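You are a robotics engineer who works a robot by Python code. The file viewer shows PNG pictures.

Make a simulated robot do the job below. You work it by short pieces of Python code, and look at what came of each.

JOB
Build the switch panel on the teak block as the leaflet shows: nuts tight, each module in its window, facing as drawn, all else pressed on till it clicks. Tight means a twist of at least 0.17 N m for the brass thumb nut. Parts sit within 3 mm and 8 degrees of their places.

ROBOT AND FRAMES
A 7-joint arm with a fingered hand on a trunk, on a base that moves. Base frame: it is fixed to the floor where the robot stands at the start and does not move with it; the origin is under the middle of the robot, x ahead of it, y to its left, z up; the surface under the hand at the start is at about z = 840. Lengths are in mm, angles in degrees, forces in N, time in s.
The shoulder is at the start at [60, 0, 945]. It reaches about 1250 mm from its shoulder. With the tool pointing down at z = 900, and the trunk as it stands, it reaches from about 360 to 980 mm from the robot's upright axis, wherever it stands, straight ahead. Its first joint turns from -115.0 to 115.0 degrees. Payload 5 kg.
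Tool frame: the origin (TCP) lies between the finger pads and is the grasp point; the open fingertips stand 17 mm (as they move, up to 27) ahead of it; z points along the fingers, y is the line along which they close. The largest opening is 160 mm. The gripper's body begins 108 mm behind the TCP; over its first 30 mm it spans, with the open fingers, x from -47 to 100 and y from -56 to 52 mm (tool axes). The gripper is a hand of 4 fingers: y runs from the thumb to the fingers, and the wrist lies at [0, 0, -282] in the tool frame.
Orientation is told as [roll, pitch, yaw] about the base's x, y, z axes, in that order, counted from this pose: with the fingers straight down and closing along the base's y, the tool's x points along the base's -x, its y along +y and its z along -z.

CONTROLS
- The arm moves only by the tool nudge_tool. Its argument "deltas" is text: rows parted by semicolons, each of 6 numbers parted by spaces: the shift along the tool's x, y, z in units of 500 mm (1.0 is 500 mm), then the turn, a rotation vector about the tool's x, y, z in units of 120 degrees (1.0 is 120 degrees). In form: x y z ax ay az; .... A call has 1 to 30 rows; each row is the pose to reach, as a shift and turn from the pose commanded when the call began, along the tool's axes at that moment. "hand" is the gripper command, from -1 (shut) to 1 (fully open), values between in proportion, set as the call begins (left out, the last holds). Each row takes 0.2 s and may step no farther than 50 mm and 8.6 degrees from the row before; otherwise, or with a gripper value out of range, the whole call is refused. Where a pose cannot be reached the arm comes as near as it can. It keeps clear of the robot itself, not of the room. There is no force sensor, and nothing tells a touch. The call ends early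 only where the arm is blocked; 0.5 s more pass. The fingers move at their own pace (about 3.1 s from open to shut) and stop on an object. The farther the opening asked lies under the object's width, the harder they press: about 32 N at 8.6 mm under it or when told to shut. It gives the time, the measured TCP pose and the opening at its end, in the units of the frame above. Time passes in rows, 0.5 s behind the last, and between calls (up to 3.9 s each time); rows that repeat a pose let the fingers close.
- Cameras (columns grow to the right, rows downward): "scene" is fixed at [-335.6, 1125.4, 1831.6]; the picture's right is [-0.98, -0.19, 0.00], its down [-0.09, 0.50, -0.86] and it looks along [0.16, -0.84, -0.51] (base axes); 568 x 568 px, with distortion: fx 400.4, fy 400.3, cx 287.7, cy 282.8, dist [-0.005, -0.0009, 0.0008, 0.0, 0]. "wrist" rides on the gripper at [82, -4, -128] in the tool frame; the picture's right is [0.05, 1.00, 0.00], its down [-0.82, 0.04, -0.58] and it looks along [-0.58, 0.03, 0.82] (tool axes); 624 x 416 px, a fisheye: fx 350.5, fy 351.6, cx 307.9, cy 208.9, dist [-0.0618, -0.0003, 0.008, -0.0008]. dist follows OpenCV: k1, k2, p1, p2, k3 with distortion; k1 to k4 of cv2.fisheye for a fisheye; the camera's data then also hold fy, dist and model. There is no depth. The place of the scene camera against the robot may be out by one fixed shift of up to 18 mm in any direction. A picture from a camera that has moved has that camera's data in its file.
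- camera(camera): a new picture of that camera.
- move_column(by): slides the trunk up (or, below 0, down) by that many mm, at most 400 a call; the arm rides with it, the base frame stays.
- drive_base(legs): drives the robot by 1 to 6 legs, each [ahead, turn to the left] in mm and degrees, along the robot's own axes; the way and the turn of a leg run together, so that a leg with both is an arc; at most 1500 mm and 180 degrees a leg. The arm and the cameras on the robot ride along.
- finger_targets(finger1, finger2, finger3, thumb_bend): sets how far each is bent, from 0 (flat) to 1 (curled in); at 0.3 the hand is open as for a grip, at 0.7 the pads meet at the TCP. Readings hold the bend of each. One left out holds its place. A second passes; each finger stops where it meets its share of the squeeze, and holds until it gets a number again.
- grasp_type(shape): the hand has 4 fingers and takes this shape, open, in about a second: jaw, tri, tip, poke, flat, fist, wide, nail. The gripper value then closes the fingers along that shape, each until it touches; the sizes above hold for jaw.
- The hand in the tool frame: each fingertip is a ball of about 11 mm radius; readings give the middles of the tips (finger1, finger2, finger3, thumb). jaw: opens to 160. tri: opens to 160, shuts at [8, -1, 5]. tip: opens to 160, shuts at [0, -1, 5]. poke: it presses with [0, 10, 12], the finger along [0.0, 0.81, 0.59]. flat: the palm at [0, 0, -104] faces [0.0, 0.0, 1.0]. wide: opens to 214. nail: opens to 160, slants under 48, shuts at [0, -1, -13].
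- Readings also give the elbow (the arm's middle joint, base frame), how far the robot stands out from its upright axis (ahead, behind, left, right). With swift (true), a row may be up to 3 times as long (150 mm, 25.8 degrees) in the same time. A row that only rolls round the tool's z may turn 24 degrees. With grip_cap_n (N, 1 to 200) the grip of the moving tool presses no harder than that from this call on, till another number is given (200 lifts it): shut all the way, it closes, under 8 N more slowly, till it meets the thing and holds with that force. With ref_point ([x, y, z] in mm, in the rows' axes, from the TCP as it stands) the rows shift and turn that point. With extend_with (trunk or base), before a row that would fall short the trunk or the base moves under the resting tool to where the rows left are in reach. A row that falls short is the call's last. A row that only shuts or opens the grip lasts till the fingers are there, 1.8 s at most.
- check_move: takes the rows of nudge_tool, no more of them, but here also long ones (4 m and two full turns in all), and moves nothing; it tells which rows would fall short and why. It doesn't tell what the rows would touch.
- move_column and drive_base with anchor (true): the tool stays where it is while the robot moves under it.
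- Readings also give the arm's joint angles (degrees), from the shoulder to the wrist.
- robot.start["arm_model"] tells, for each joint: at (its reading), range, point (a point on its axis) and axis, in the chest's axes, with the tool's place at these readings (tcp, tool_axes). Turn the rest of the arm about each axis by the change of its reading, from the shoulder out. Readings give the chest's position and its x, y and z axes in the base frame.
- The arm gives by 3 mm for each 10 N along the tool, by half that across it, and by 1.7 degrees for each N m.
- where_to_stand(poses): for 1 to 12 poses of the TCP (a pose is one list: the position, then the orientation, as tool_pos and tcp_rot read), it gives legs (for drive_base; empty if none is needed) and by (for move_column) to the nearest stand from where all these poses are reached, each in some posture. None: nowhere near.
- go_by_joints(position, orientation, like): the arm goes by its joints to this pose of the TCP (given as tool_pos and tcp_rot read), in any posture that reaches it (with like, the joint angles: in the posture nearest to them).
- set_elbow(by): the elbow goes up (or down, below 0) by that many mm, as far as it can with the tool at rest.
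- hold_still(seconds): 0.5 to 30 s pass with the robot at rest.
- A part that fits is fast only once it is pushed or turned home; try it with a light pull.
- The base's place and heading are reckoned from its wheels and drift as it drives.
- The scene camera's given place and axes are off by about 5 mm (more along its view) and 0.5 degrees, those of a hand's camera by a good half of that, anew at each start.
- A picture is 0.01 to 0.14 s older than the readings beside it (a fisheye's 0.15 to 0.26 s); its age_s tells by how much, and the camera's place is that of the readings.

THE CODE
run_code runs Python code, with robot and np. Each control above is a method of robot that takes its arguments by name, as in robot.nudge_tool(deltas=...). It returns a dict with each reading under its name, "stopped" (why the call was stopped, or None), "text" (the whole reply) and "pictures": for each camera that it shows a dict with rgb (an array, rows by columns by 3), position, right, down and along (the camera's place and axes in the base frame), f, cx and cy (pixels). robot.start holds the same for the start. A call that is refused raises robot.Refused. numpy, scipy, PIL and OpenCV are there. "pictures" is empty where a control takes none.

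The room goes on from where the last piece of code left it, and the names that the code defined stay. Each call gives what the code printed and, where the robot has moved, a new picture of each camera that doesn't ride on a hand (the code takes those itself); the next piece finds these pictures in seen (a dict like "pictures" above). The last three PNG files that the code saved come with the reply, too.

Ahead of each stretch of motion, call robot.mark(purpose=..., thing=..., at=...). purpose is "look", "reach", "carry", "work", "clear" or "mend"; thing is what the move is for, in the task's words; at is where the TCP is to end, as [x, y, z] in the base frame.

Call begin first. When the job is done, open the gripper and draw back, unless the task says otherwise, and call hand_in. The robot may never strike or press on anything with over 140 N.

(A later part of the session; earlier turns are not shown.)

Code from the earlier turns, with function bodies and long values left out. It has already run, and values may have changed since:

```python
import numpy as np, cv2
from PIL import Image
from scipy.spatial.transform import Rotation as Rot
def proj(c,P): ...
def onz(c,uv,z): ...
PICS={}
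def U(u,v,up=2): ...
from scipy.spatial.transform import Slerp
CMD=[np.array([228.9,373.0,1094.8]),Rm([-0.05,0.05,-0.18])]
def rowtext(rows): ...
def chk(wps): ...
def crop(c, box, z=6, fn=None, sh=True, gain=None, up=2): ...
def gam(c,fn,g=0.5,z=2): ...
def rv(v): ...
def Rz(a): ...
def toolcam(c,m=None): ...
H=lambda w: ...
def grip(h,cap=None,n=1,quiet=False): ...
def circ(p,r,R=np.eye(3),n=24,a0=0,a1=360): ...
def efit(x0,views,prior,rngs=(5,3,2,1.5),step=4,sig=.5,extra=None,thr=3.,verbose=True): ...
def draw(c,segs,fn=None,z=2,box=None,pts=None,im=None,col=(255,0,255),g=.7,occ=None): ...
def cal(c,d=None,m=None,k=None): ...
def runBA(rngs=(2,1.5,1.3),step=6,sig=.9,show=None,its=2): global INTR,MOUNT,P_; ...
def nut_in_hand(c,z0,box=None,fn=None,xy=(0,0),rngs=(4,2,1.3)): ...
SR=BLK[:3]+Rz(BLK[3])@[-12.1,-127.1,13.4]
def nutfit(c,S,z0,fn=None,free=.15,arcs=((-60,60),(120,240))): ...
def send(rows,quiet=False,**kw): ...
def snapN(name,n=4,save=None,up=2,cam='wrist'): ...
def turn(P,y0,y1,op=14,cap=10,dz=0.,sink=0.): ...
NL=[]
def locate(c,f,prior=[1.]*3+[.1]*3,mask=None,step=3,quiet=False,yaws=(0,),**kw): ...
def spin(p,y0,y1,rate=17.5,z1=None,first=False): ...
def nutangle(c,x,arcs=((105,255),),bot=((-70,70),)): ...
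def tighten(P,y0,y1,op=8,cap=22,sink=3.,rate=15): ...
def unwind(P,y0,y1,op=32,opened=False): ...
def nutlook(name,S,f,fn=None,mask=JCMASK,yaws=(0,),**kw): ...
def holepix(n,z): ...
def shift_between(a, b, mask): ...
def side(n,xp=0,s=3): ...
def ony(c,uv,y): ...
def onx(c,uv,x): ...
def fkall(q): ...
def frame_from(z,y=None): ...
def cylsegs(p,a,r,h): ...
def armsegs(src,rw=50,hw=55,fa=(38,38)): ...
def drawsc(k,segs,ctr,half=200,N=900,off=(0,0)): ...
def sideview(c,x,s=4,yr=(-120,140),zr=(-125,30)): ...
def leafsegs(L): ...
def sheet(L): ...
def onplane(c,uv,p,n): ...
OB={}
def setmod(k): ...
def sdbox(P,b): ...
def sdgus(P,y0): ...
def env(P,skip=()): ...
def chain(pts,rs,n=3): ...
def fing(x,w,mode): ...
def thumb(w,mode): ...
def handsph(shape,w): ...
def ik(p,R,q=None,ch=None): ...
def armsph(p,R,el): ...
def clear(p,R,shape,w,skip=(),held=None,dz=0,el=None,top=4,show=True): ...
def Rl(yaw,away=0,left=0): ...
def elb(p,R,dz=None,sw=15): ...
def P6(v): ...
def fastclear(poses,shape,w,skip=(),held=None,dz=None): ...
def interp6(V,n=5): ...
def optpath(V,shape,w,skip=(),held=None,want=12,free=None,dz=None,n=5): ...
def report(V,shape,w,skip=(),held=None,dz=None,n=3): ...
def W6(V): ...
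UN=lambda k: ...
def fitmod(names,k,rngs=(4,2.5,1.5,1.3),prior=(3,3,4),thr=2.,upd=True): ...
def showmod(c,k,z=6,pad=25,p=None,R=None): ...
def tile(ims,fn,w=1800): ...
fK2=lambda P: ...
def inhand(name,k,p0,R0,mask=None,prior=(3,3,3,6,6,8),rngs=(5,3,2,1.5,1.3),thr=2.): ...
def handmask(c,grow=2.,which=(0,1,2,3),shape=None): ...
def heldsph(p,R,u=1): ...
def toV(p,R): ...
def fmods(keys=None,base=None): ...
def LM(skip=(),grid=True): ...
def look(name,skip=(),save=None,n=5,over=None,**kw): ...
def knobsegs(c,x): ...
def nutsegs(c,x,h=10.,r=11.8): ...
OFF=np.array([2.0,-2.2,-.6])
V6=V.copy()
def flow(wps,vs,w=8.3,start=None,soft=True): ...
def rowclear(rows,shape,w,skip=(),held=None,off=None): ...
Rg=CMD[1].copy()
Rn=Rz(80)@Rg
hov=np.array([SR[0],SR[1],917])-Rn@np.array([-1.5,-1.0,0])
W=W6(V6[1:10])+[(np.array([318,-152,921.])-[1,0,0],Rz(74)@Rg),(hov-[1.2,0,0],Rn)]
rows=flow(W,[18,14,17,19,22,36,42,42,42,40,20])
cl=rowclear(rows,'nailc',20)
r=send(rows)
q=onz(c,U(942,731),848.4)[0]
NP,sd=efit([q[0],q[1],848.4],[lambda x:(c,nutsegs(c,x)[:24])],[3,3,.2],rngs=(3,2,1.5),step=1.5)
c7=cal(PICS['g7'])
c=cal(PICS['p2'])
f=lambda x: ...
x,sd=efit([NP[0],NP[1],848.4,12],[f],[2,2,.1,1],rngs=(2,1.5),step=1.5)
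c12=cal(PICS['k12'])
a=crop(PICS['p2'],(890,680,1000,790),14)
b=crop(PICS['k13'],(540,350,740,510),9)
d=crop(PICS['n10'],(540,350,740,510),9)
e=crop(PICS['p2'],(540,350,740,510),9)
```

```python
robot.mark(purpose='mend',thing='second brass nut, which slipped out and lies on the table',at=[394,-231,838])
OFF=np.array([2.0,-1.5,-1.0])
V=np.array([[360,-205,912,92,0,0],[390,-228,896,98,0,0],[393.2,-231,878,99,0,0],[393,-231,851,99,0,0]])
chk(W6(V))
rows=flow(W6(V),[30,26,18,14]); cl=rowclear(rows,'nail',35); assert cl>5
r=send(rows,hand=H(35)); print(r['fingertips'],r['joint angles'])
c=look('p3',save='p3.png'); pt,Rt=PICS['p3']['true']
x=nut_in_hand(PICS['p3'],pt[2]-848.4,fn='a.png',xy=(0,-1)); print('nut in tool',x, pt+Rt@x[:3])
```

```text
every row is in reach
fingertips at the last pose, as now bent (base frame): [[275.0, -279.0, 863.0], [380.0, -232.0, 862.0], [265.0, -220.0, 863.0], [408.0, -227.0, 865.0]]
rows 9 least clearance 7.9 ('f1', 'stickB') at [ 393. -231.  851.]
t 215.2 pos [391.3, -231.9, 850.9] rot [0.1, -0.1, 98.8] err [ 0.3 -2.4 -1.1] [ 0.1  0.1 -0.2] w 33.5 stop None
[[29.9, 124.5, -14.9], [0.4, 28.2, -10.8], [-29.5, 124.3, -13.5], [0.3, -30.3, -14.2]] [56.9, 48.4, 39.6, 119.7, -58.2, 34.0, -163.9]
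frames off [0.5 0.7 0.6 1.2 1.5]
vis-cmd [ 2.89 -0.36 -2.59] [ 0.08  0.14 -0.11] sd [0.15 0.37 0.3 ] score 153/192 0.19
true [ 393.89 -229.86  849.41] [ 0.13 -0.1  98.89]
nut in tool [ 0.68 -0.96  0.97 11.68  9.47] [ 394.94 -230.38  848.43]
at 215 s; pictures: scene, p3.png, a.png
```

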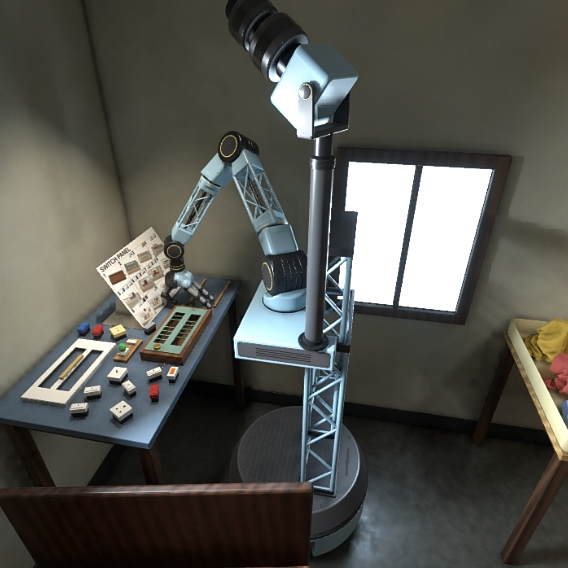

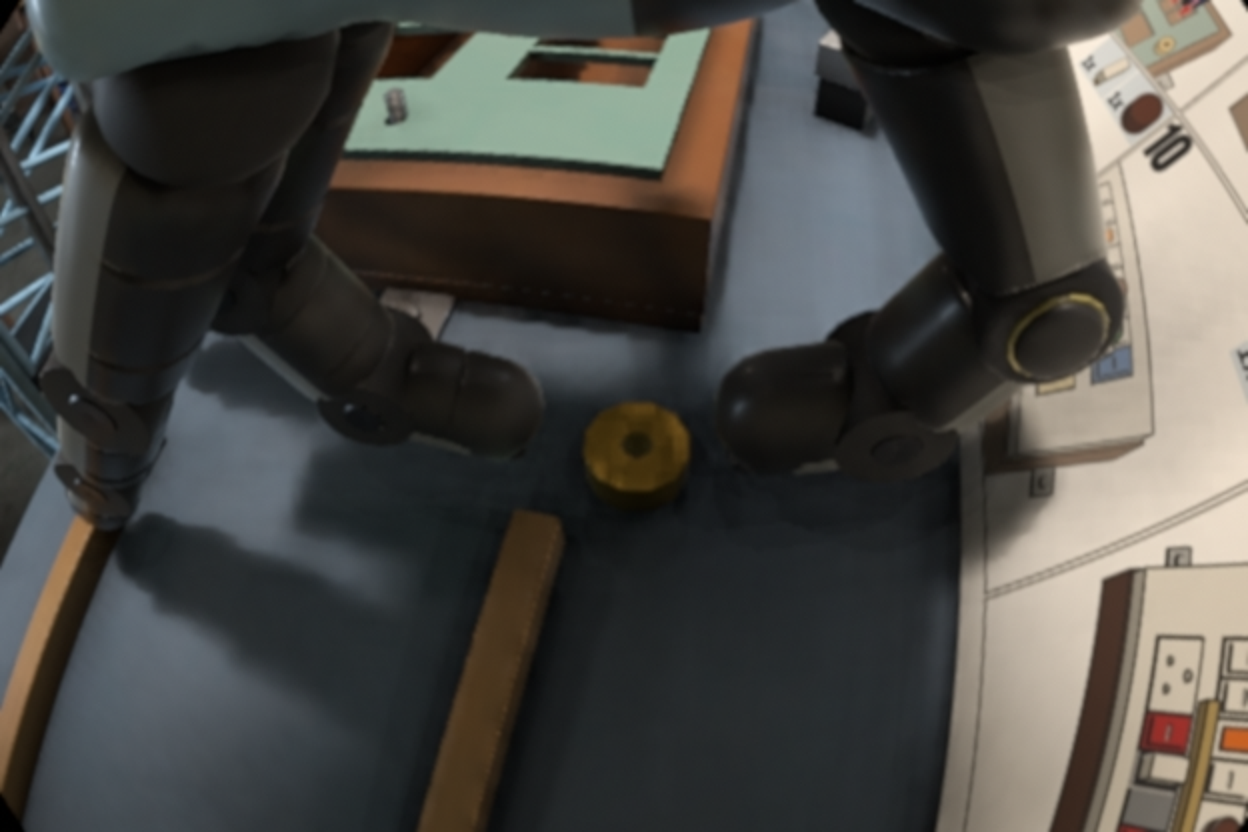

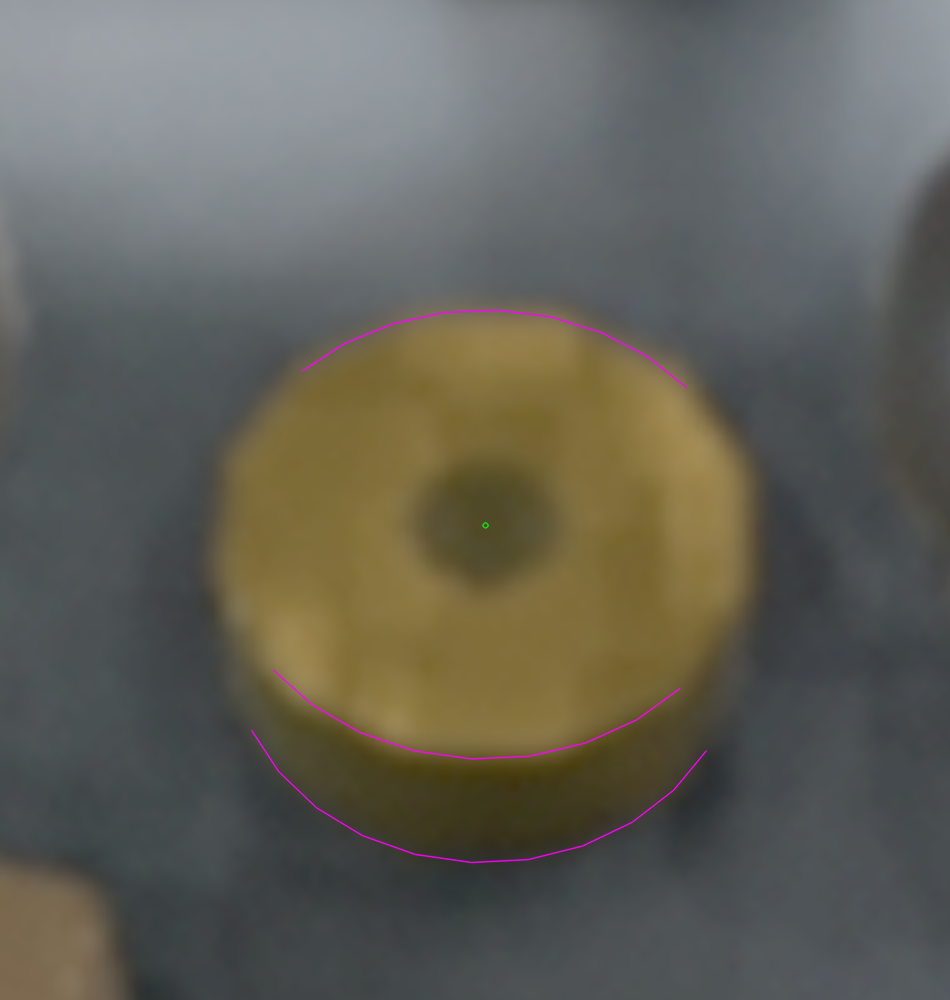

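```python
p=CMD[0].copy(); R=CMD[1].copy(); d=np.array([0,-.3,0])
r=send([(p+d*.6+[0,0,-5],R),(p+d+[0,0,-9.5],R),(p+d+[0,0,-11.8],R),(p+d+[0,0,-12.5],R)]); print(r['fingertips'])
r=grip(-1,cap=6,n=2)
assert 12<r['gripper_width']<26
p=CMD[0].copy()
robot.mark(purpose='carry',thing='second brass nut',at=[310,-159,887])
Rn=Rl(88)
hov=np.array([SR[0],SR[1],909.5])-Rn@np.array([0.3,-.5,0])-[2.4,-1.2,-1.4]
rows=[(p+[0,0,z],R) for z in (6,14,22,32,44)]
rows+=flow([(p+[-6,5,62],R),(np.array([350,-192,912.]),Rl(93)),(hov,Rn)],[15,22,20],start=rows[-1])
rows[5]=(p+[-1,1,55],R)
print(np.round([x[0] for x in rows]))
rowclear(rows[3:],'nailc',18,skip=('table',))
r=send(rows); print(r['fingertips'])
c=look('p4',save='p4.png'); pt,Rt=PICS['p4']['true']
x=nut_in_hand(PICS['p4'],-8.5,fn='a.png',xy=(0,0)); print('nut in tool',x,pt+Rt@x[:3]-SR)
```

```text
t 216.4 pos [391.0, -231.3, 838.2] rot [0.2, -0.1, 99.0] err [ 0.  -1.5 -1.3] [0.1 0.2 0. ] w 34.5 stop None
[[29.9, 124.5, -14.9], [-0.2, 27.3, -11.6], [-29.5, 124.3, -13.5], [0.3, -30.3, -14.2]]
t 217.3 pos [391.0, -230.8, 838.3] rot [0.1, -0.1, 99.0] err [ 0.  -1.  -1.2] [0.1 0.1 0. ] w 21.1 stop None
tips [[29.9, 124.5, -14.9], [-0.2, 19.8, -12.4], [-29.5, 124.3, -13.5], [0.1, -24.1, -14.3]] [0.01, 0.71, 0.01, 0.55]
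[[ 391. -230.  846.]
 [ 391. -230.  854.]
 [ 391. -230.  862.]
 [ 391. -230.  872.]
 [ 391. -230.  884.]
 [ 390. -229.  894.]
 [ 385. -225.  902.]
 [ 371. -212.  906.]
 [ 357. -199.  910.]
 [ 343. -187.  912.]
 [ 330. -176.  911.]
 [ 316. -165.  911.]
 [ 309. -159.  911.]
 [ 307. -158.  911.]]
rows 11 least clearance 4.1 ('f3', 'lug2') at [ 393. -231.  849.]
t 220.5 pos [306.4, -156.0, 909.8] rot [0.1, -0.3, 87.9] err [-0.5  1.5 -1.1] [ 0.3  0.1 -0.1] w 17.5 stop None
[[30.0, 95.4, 4.1], [-0.2, 17.8, -12.5], [-29.1, 94.5, 4.0], [0.0, -23.5, -13.6]]
frames off [5.1 1.2 5.6 0.1 2.4]
vis-cmd [ 3.1  -0.64 -0.88] [ 0.29 -0.06  0.08] sd [0.08 0.09 0.13] score 771/979 0.26
true [ 310.02 -158.16  910.02] [-0.05 -0.3  88.08]
nut in tool [ 0.22  0.01 -8.68 11.93  9.31] [ 0.19  0.62 27.07]
at 220 s; pictures: scene, p4.png, a.png
```

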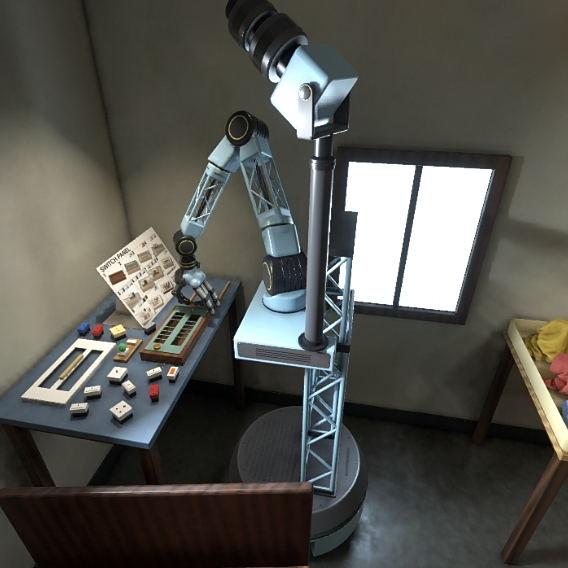

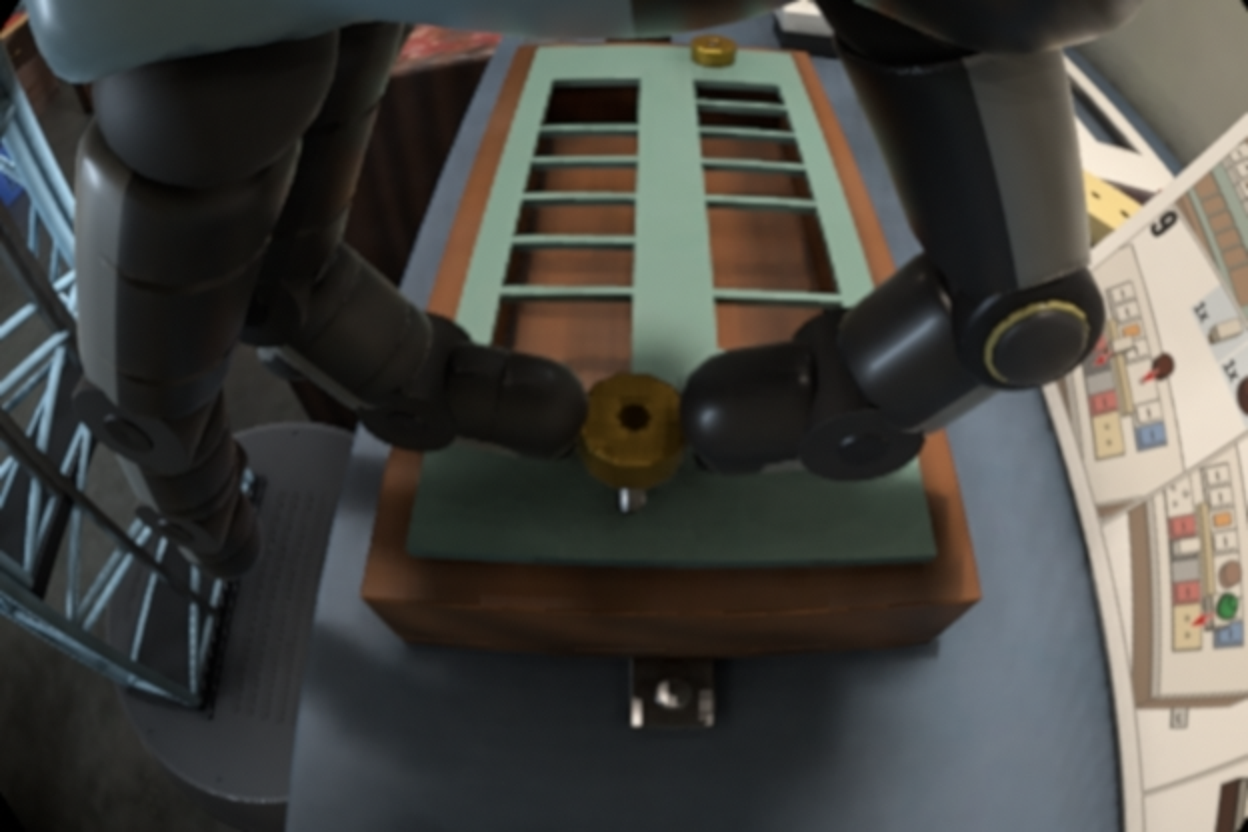

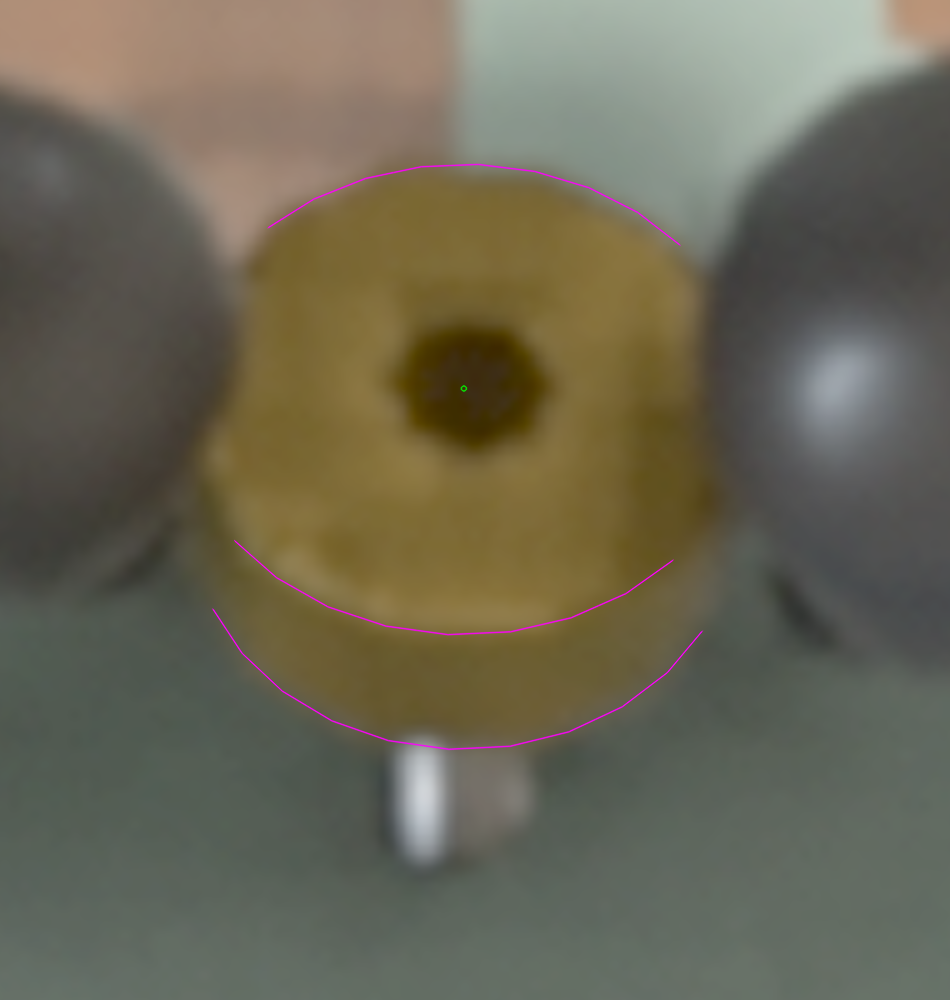

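```python
print('stud from p2',onz(cal(PICS['p2']),U(633,483),SR[2]),SR)
def holecentre(c,uv0,rad=14):
    # centroid of the dark hole, raw pixels
    im=c['rgb'].astype(float).mean(2); u0,v0=uv0
    for it in range(3):
        Y,X=np.mgrid[0:416,0:624]; d=np.hypot(X-u0,(Y-v0)*1.2); ring=np.median(im[(d>rad*.75)&(d<rad)]); lo=np.percentile(im[d<rad*.4],30)
        w=np.clip(((ring+lo)/2-im)/(ring-lo)*2+.5,0,1)*(d<rad*.75); u0,v0=(w*X).sum()/w.sum(),(w*Y).sum()/w.sum()
    return np.array([u0,v0])
def nutintool(name,z=-8.8):
    cc=PICS[name]; tc=toolcam(cc); uv=holecentre(cc,proj(tc,[[0.3,-.3,z]])[0]); return onz(tc,uv,z)[0]
h=nutintool('p4'); e=pt+Rt@h-SR; print(h,e)
p=CMD[0].copy(); R=CMD[1].copy(); d=np.array([-e[0],-e[1],0])
r=send([(p+d+[0,0,-5],R),(p+d+[0,0,-11],R),(p+d+[0,0,-14],R),(p+d+[0,0,-14.8],R)])
c=look('p5'); pt,Rt=PICS['p5']['true']; h=nutintool('p5'); e=pt+Rt@h-SR; print(h,e)
crop(PICS['p5'],(500,330,780,560),8,'a.png');
```

```text
stud from p2 [[ 310.31 -158.24  891.64]] [ 309.81 -159.04  891.64]
[ 0.05 -0.33 -8.8 ] [ 0.53  0.77 27.19]
t 221.5 pos [305.8, -159.2, 895.3] rot [0.1, 0.1, 88.1] err [-0.6 -0.9 -0.8] [-0.1  0.1  0.1] w 17.5 stop None
frames off [3.7 2.5 0.2 1.4 1. ]
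vis-cmd [ 2.47  0.06 -0.91] [-0.04  0.03  0.12] sd [0.07 0.1  0.12] score 700/920 0.30
true [ 308.85 -158.23  895.19] [ 0.03  0.04 88.12]
[ 0.17 -0.3  -8.8 ] [-0.66  0.63 12.35]
at 222 s; pictures: scene, a.png
```

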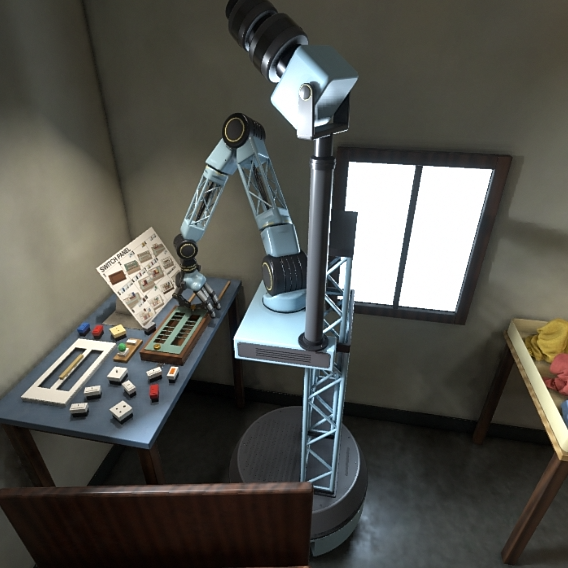

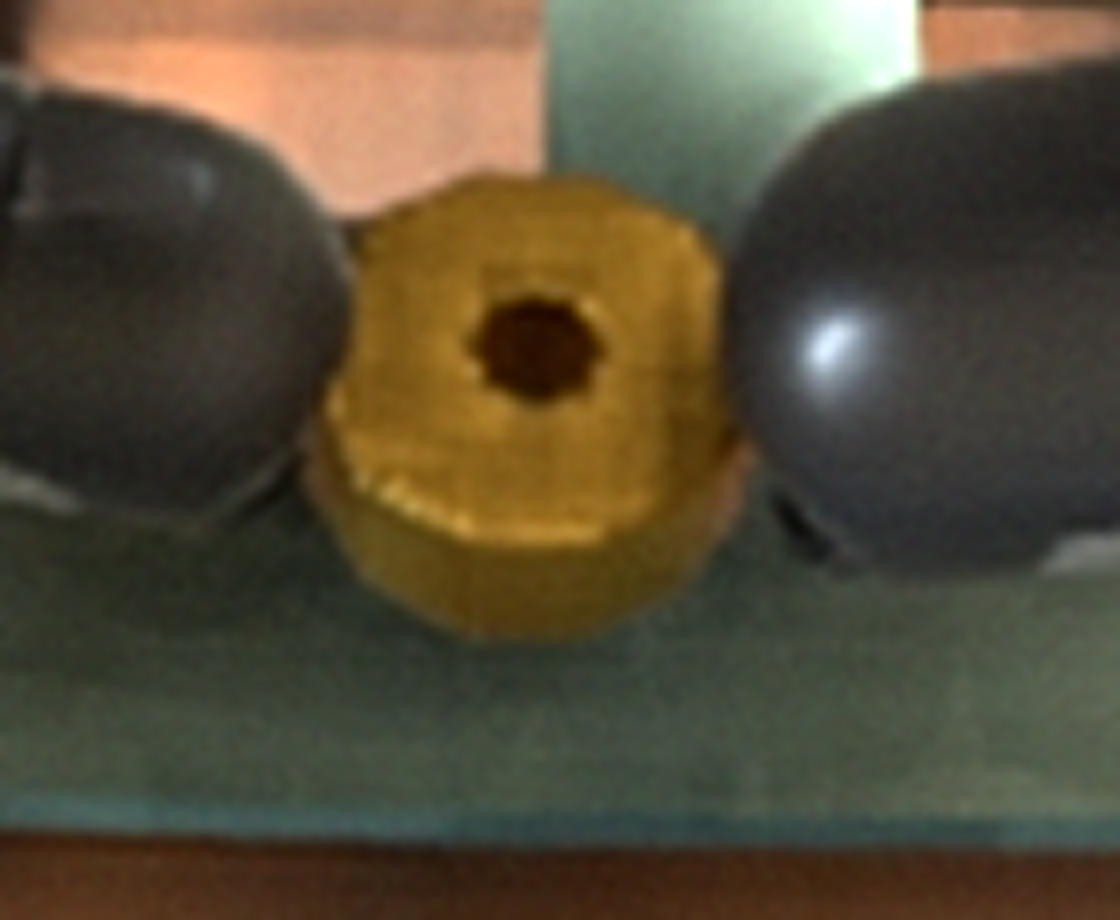

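```python
def refit_grid(names):
    cs=[PICS[n] for n in names]; g0=P_['gridB'].copy()
    def mk(i):
        def f(x):
            P=dict(P_); P['gridB']=x[:4]; s,oc=LM()(P); return cal(cs[i],x[4+6*i:10+6*i]),s,oc
        return f
    x0=np.r_[g0,np.concatenate([c['d'] for c in cs])]
    x,sd=efit(x0,[mk(i) for i in range(len(cs))],[1.5,1.5,.15,.4]+[1,1,1,.1,.1,.1]*len(cs),rngs=(2.5,1.5,1.3),step=5)
    print('gridB',g0,'->',x[:4],sd[:4]); P_['gridB']=x[:4]
    for i,c in enumerate(cs): print(names[i],x[4+6*i:10+6*i]-c['d']); c['d']=x[4+6*i:10+6*i]; c['true']=(c['tp'][0]+c['d'][:3],rv(c['d'][3:])@c['tp'][1])
refit_grid(['p2','p4','p5','k7'])
ims=[]
for n in ['p2','p4','k7']:
    c=cal(PICS[n]); uv=(np.array([623,415])-proj(c,SR)[0])*2
    if 0<uv[0]<1248 and 0<uv[1]<832: ims.append(draw(c,circ(SR,2.5)+circ(SR-[0,0,9.7],2.5),z=20,box=(uv[0]-30,uv[1]-25,uv[0]+30,uv[1]+50),g=.6))
c=cal(PICS['p3']); c=locate(PICS['p3'],LM()); uv=(np.array([623,415])-proj(c,SR)[0])*2; ims.append(draw(c,circ(SR,2.5)+circ(SR-[0,0,9.7],2.5),z=20,box=(uv[0]-30,uv[1]-25,uv[0]+30,uv[1]+50),g=.6))
tile(ims,'a.png',w=1900)
pt,Rt=PICS['p5']['true']; print(pt+Rt@h-SR)
```

```text
n,med|r| [(629, 0.2), (585, 0.21), (541, 0.2), (456, 0.17)]
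gridB [-0.15  0.07  3.67 -0.04] -> [-0.06 -0.69  3.77 -0.33] [0.03 0.05 0.05 0.02]
p2 [-0.09 -0.56 -0.15  0.04  0.01 -0.07]
p4 [-0.12 -0.83  0.1  -0.   -0.   -0.08]
p5 [-0.13 -0.64  0.02 -0.   -0.01 -0.07]
k7 [ 0.11  0.03 -0.16 -0.04 -0.02 -0.03]
vis-cmd [ 2.87 -0.83 -2.5 ] [ 0.09  0.12 -0.08] sd [0.15 0.36 0.29] score 159/200 0.30
[-0.78 -0.01 12.37]
at 222 s; pictures: a.png
```

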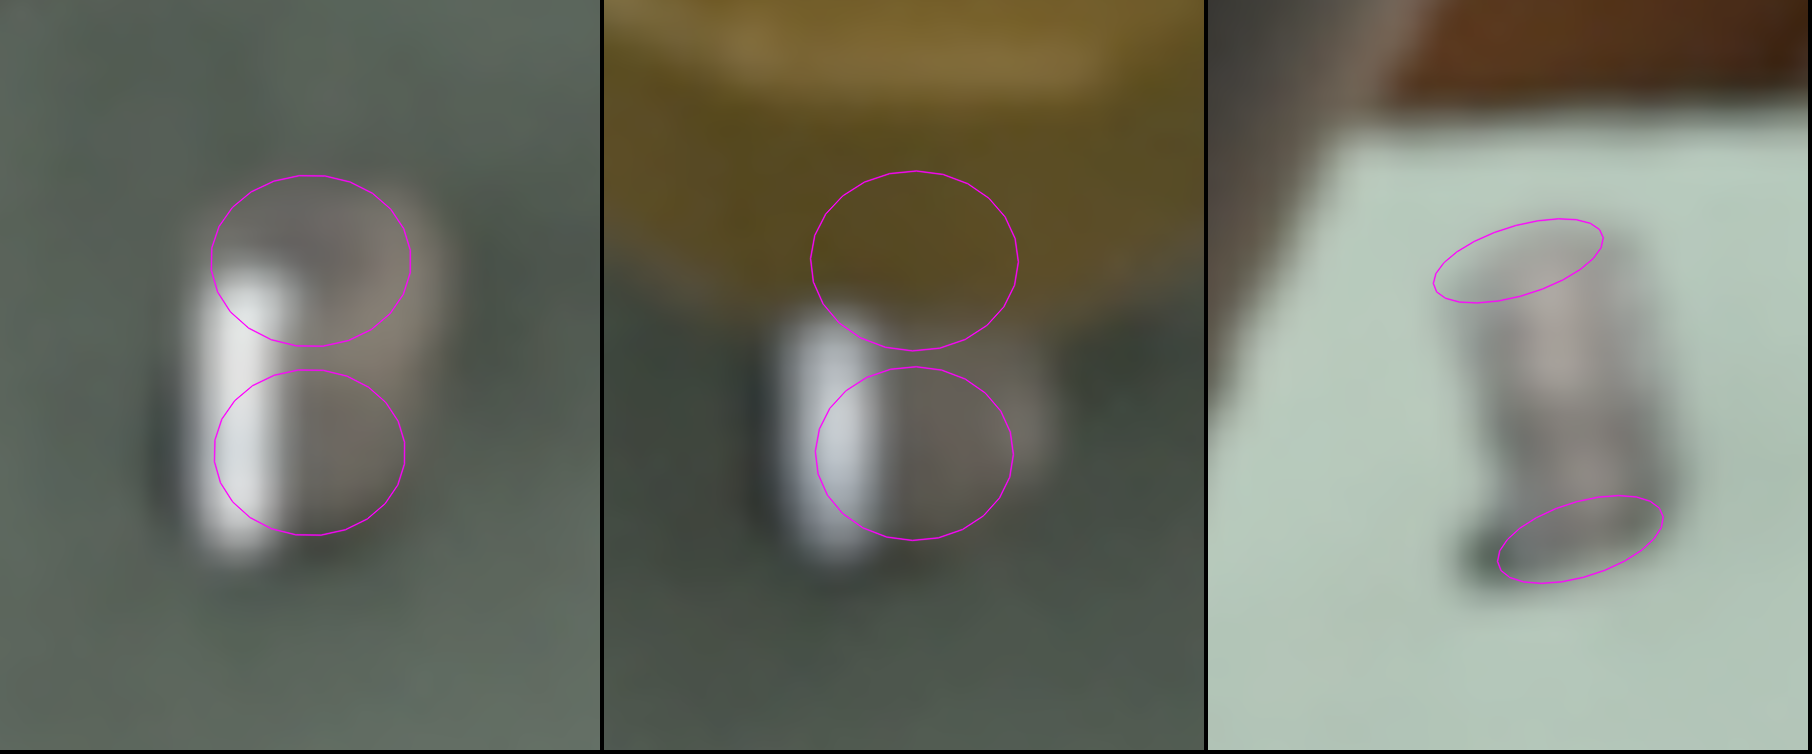

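```python
SR=SR+[.15,-.1,0]; GZ=P_['blk'][2]+P_['gridB'][2]
p=CMD[0].copy(); R=CMD[1].copy(); d=np.array([.95,-.1,0])
r=send([(p+d+[0,0,-.8],R),(p+d+[0,0,-1.8],R),(p+d+[0,0,-3.8],R),(p+d+[0,0,-6],R),(p+d+[0,0,-8],R),(p+d+[0,0,-9.2],R)]); print(r['fingertips'])
c=look('p6'); pt,Rt=PICS['p6']['true']; h=nutintool('p6'); e=pt+Rt@h-SR; print(h,e)
NL.append(GZ+14); x=nutfit(c,SR,GZ+14,'b.png',arcs=((-50,50),(130,230)))
crop(PICS['p6'],(500,330,780,560),8,'a.png');
```

```text
t 223.0 pos [307.3, -158.3, 885.8] rot [0.1, 0.2, 88.2] err [-0.   0.1 -1.1] [-0.2  0.1  0.2] w 18.4 stop None
[[30.0, 95.4, 4.1], [0.2, 19.0, -12.1], [-29.1, 94.5, 4.0], [0.1, -21.5, -15.1]]
frames off [0.1 3.3 1.7 4.8 1.8]
vis-cmd [ 2.47 -0.65  0.53] [-0.11 -0.04  0.1 ] sd [0.06 0.09 0.11] score 709/883 0.22
true [ 309.8  -159.05  887.43] [-0.05  0.11 88.1 ]
[-0.63 -0.48 -8.8 ] [0.35 0.72 4.59]
nut [ 309.9  -159.1   896.95   11.78    9.25] top above grid 14.94
at 223 s; pictures: scene, b.png, a.png
```

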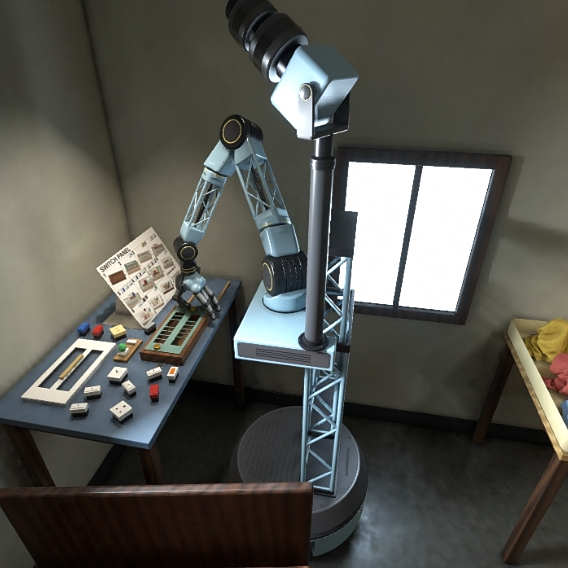

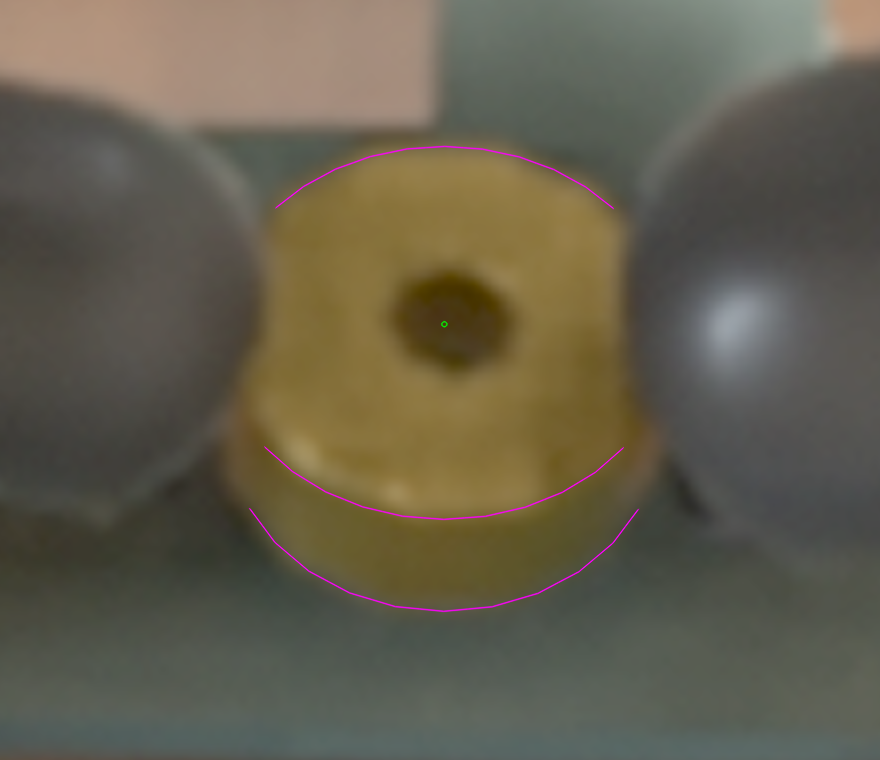

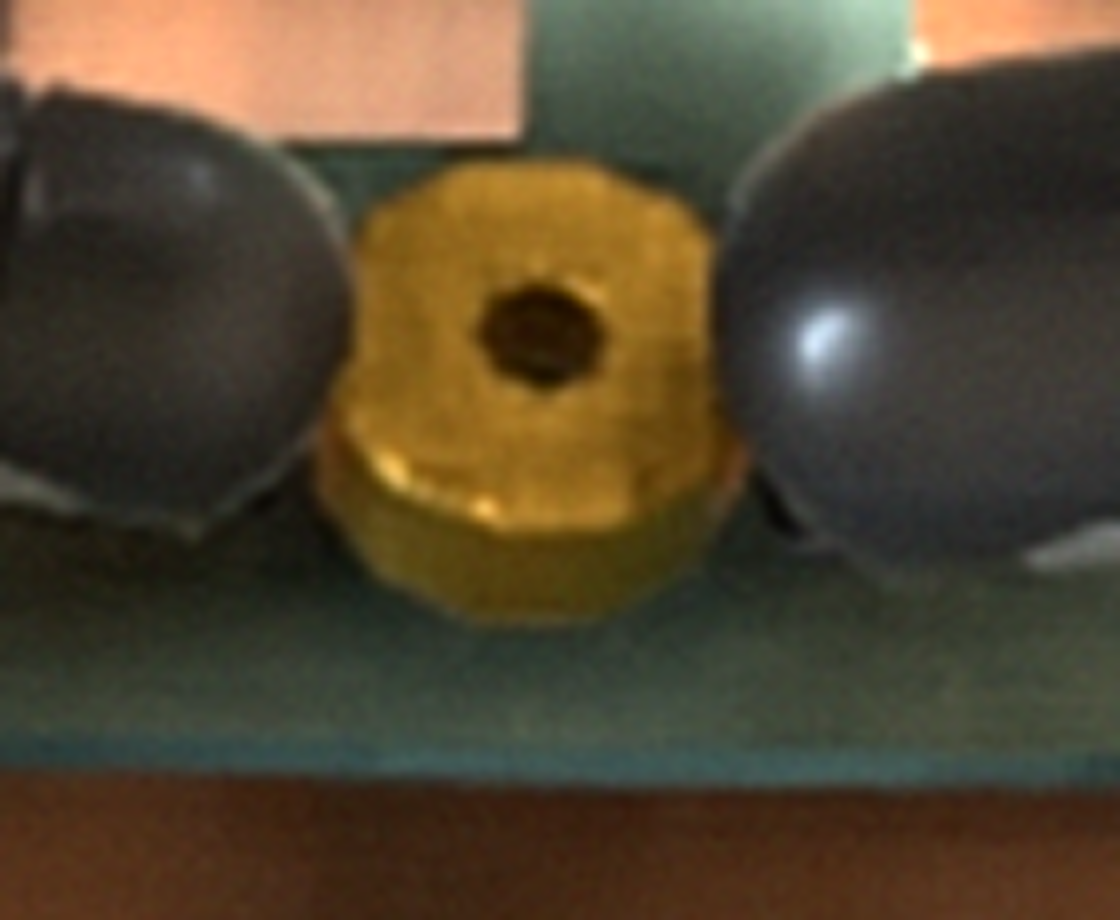

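```python
robot.mark(purpose='work',thing='second brass nut',at=[310,-159,903])
p=CMD[0].copy()
r=send([(p+[0,0,.3],Rl(82)),(p+[0,0,.5],Rl(77))])
p=CMD[0].copy(); PS=np.array([SR[0]-1.55,SR[1]+.65,904.3])
r=send([(p,Rl(77)),(p,Rl(77)),(p+[0,0,5],Rl(80)),(PS+[0,0,-2],Rl(88)),(PS+[0,0,5],Rl(95)),(PS+[0,0,6],Rl(96))],hand=H(44))
r=robot.grasp_type(shape='jaw'); LAST=r
a=(CMD[0].copy(),CMD[1].copy())
r=send([a,(PS+[0,0,4],Rl(98)),(PS+[0,0,2],Rl(98)),(PS+[0,0,1],Rl(98)),(PS,Rl(98)),(PS,Rl(98))],hand=H(32)); print(r['fingertips'],r['joint angles'])
def nutlook2(name,S,fn=None,**kw):
    c=look(name,prior=[1.]*3+[.1,.1,.5],**kw); x=nutfit(c,S,NL[-1],fn,free=.15); NL.append(x[2]); print('angle',nutangle(c,x,arcs=((125,235),)),nutangle(c,x,arcs=()),'tool-stud',PICS[name]['true'][0]-S); return x
NL.append(896.9); x=nutlook2('q1',SR,'a.png',save='q1.png')
```

```text
t 223.7 pos [307.1, -158.5, 885.9] rot [-0.3, 0.1, 76.8] err [-0.2 -0.1 -1.5] [-0.2 -0.3 -0.2] w 18.2 stop None
t 226.3 pos [309.9, -159.2, 908.6] rot [-0.1, -0.2, 96.0] err [ 1.5 -0.7 -1.7] [ 0.2 -0.1 -0. ] w 42.3 stop None
t 231.2 pos [308.2, -159.9, 902.7] rot [-0.1, -0.3, 98.0] err [-0.2 -1.4 -1.6] [ 0.3 -0.1 -0. ] w 33.1 stop None
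[[30.1, 27.0, 5.7], [-0.7, 25.8, 6.2], [-29.2, 26.7, 5.8], [0.2, -28.7, 3.4]] [60.6, 37.9, 45.9, 134.9, -59.4, 30.5, -154.2]
frames off [2.5 0.9 7.9 0.9 0.3]
vis-cmd [ 2.83 -1.54 -1.22] [ 0.3  -0.09 -0.  ] sd [0.07 0.08 0.13] score 825/992 0.22
true [ 311.23 -160.03  903.08] [-0.13 -0.28 98.  ]
nut [ 309.69 -159.16  896.83   11.82    9.15] top above grid 14.82
angle (16.3, np.float64(0.103)) (16.4, np.float64(0.119)) tool-stud [ 1.28 -0.89 11.44]
at 231 s; pictures: scene, q1.png, a.png
```

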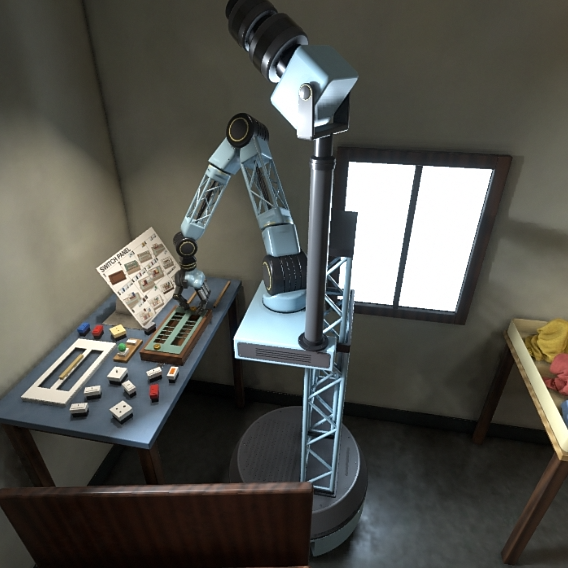

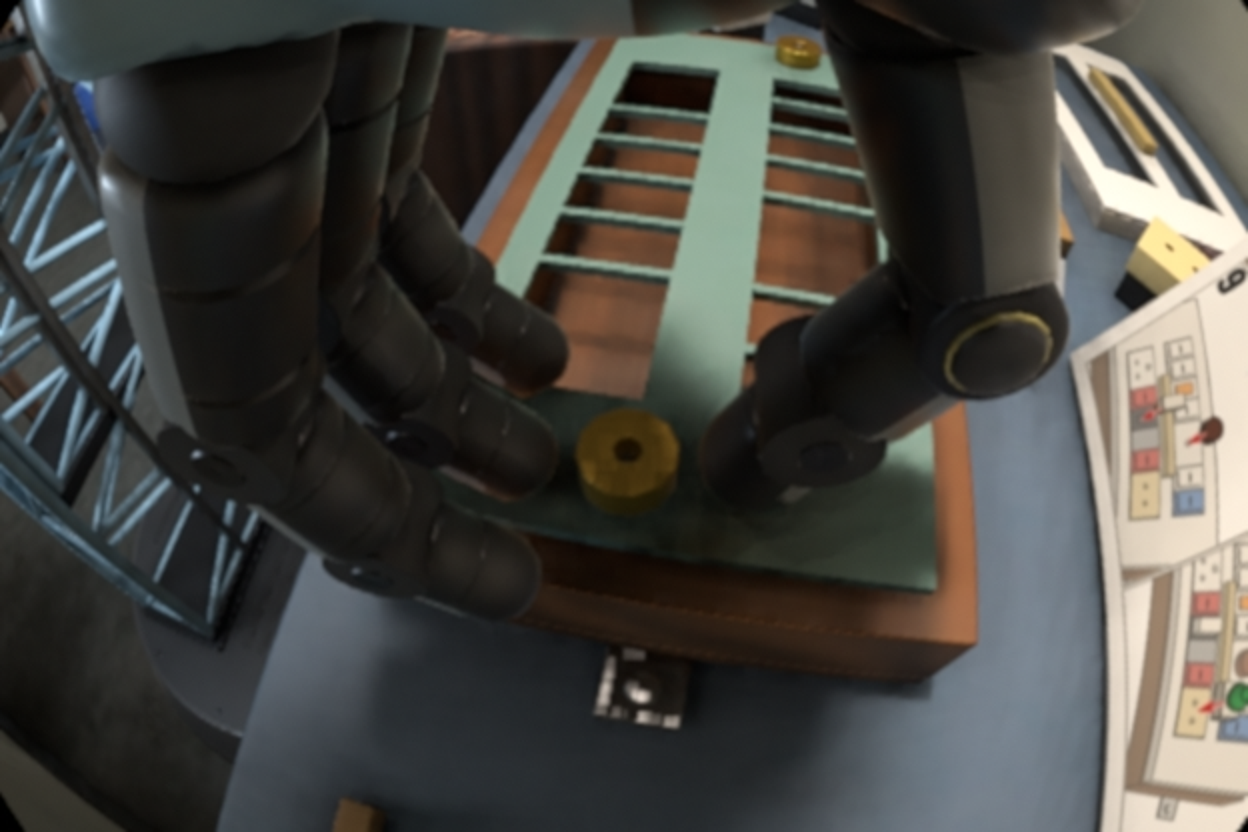

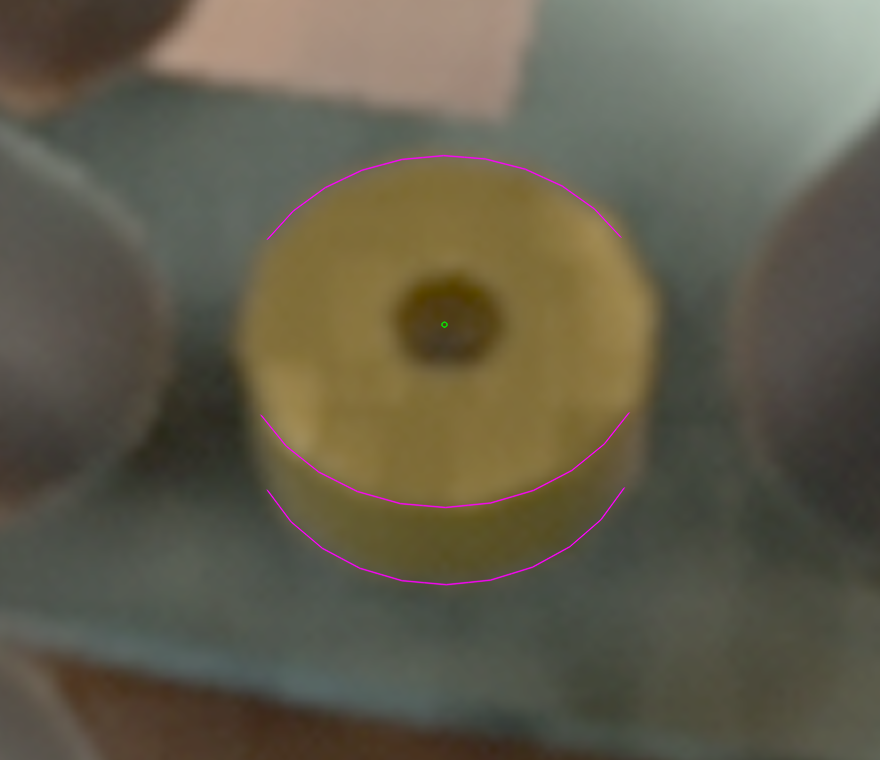

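```python
PS=PS+[-.3,.8,0]
r=turn(PS,98,-224,op=13,cap=11)
r=unwind(PS,-224,108); print(r['joint angles'])
x=nutlook2('q2',SR,'a.png')
```

```text
t 237.1 pos [309.6, -157.7, 903.3] rot [-0.3, -0.3, 135.6] err [ 1.5 -0.  -1. ] [ 0.4  0.  -0.4] w 15.4 stop None
[[30.2, 13.1, 5.1], [0.3, 19.8, 6.6], [-30.2, 12.2, 5.7], [-0.2, -20.1, 3.0]] 74.5
t 243.1 pos [308.2, -158.6, 903.6] rot [-0.2, -0.1, 108.0] err [ 0.1 -0.9 -0.7] [ 0.2 -0.2 -0. ] w 33.1 stop None
[62.4, 39.3, 48.3, 135.0, -62.0, 32.2, -161.6]
vis-cmd [ 2.71 -0.44 -1.79] [ 0.08 -0.22 -0.09] sd [0.07 0.08 0.11] score 829/981 0.20
true [ 310.82 -158.13  902.51] [ -0.23  -0.01 107.91]
nut [ 309.93 -159.12  895.91   11.82    9.14] top above grid 13.9
angle (23.6, np.float64(0.093)) (23.1, np.float64(0.102)) tool-stud [ 0.86  1.01 10.88]
at 243 s; pictures: scene, a.png
```

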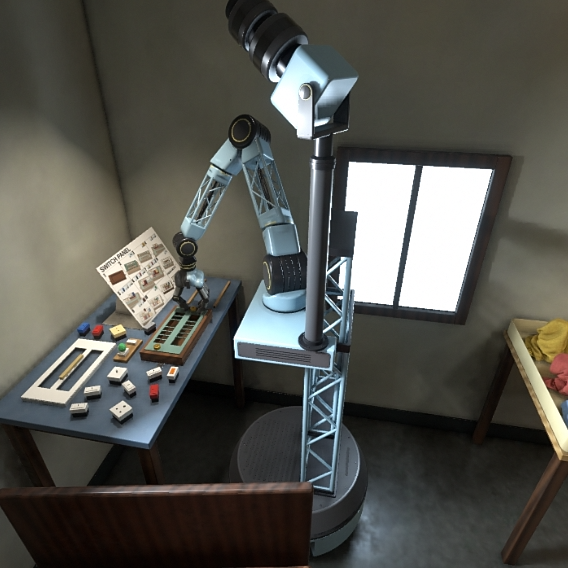

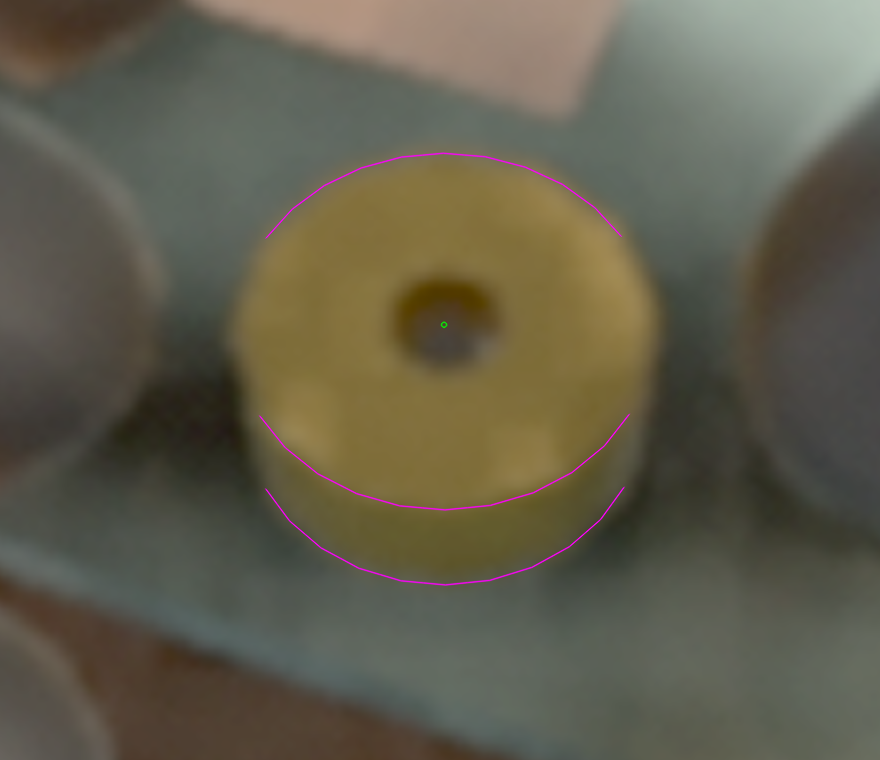

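```python
print(robot.check_move(deltas=rowtext(spin(PS,108,-300,rate=45)))['text'])
PS=PS+[0,-.3,0]
for i in range(2):
    r=turn(PS,108,-296,op=13,cap=11); print(r['joint angles'])
    assert not r['stopped']
    r=unwind(PS,-296,108)
    x=nutlook2('q%d'%(3+i),SR,'a.png')
```

```text
would fall short: row 5, 6, 7, 8 (row 5: joint 7 at its end (1 is at the shoulder); short by 0.0 mm and 131.0 degrees; another posture of the arm reaches the last pose; with extend_with the robot looks for a place from which the rows are in reach)
fingertips at the last pose, as now bent (base frame): [[270.0, -172.0, 897.0], [284.0, -145.0, 897.0], [300.0, -120.0, 897.0], [333.0, -173.0, 899.0]]
t 249.4 pos [309.5, -159.3, 904.2] rot [0.0, -0.1, 63.8] err [ 1.4 -1.3 -0.1] [ 0.1 -0.  -0.2] w 14.7 stop None
[[29.9, 13.8, 4.4], [0.1, 19.8, 6.4], [-30.0, 12.3, 4.1], [0.1, -19.3, 3.5]] 130.6
[-18.4, 37.4, -45.0, 134.9, 59.1, 30.1, 130.6]
t 256.3 pos [309.2, -158.9, 903.2] rot [0.0, 0.0, 108.1] err [ 1.1 -0.9 -1.1] [0.  0.  0.1] w 32.1 stop None
frames off [5.1 2.4 0.2 2.4 1.2]
vis-cmd [ 3.11 -1.1  -1.36] [-0.01 -0.04  0.16] sd [0.07 0.07 0.11] score 829/986 0.21
true [ 311.22 -159.09  902.94] [ -0.03   0.02 108.16]
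nut [ 309.95 -159.09  894.88   11.77    9.12] top above grid 12.87
angle (14.6, np.float64(0.086)) (15.1, np.float64(0.079)) tool-stud [ 1.26  0.05 11.3 ]
t 263.1 pos [307.2, -158.9, 904.6] rot [-0.1, -0.2, 63.9] err [-0.9 -0.9  0.3] [ 0.1 -0.2 -0.1] w 15.8 stop None
[[30.1, 15.0, 5.2], [0.0, 18.1, 6.2], [-30.3, 15.1, 5.1], [-0.1, -19.5, 4.0]] 130.7
[-18.6, 37.3, -45.1, 135.0, 59.1, 30.2, 130.7]
t 270.0 pos [307.7, -159.2, 903.5] rot [0.3, 0.1, 108.0] err [-0.4 -1.2 -0.8] [-0.2  0.3 -0. ] w 32.5 stop None
frames off [5.3 4.7 1.8 2.4 0.1]
vis-cmd [ 2.93 -0.51 -1.68] [-0.17  0.13  0.01] sd [0.07 0.07 0.11] score 825/966 0.21
true [ 311.04 -158.49  902.62] [  0.18   0.12 108.01]
nut [ 309.92 -159.11  893.88   11.78    9.12] top above grid 11.87
angle (3.5, np.float64(0.136)) (4.7, np.float64(0.163)) tool-stud [ 1.08  0.64 10.98]
at 270 s; pictures: scene, a.png
```

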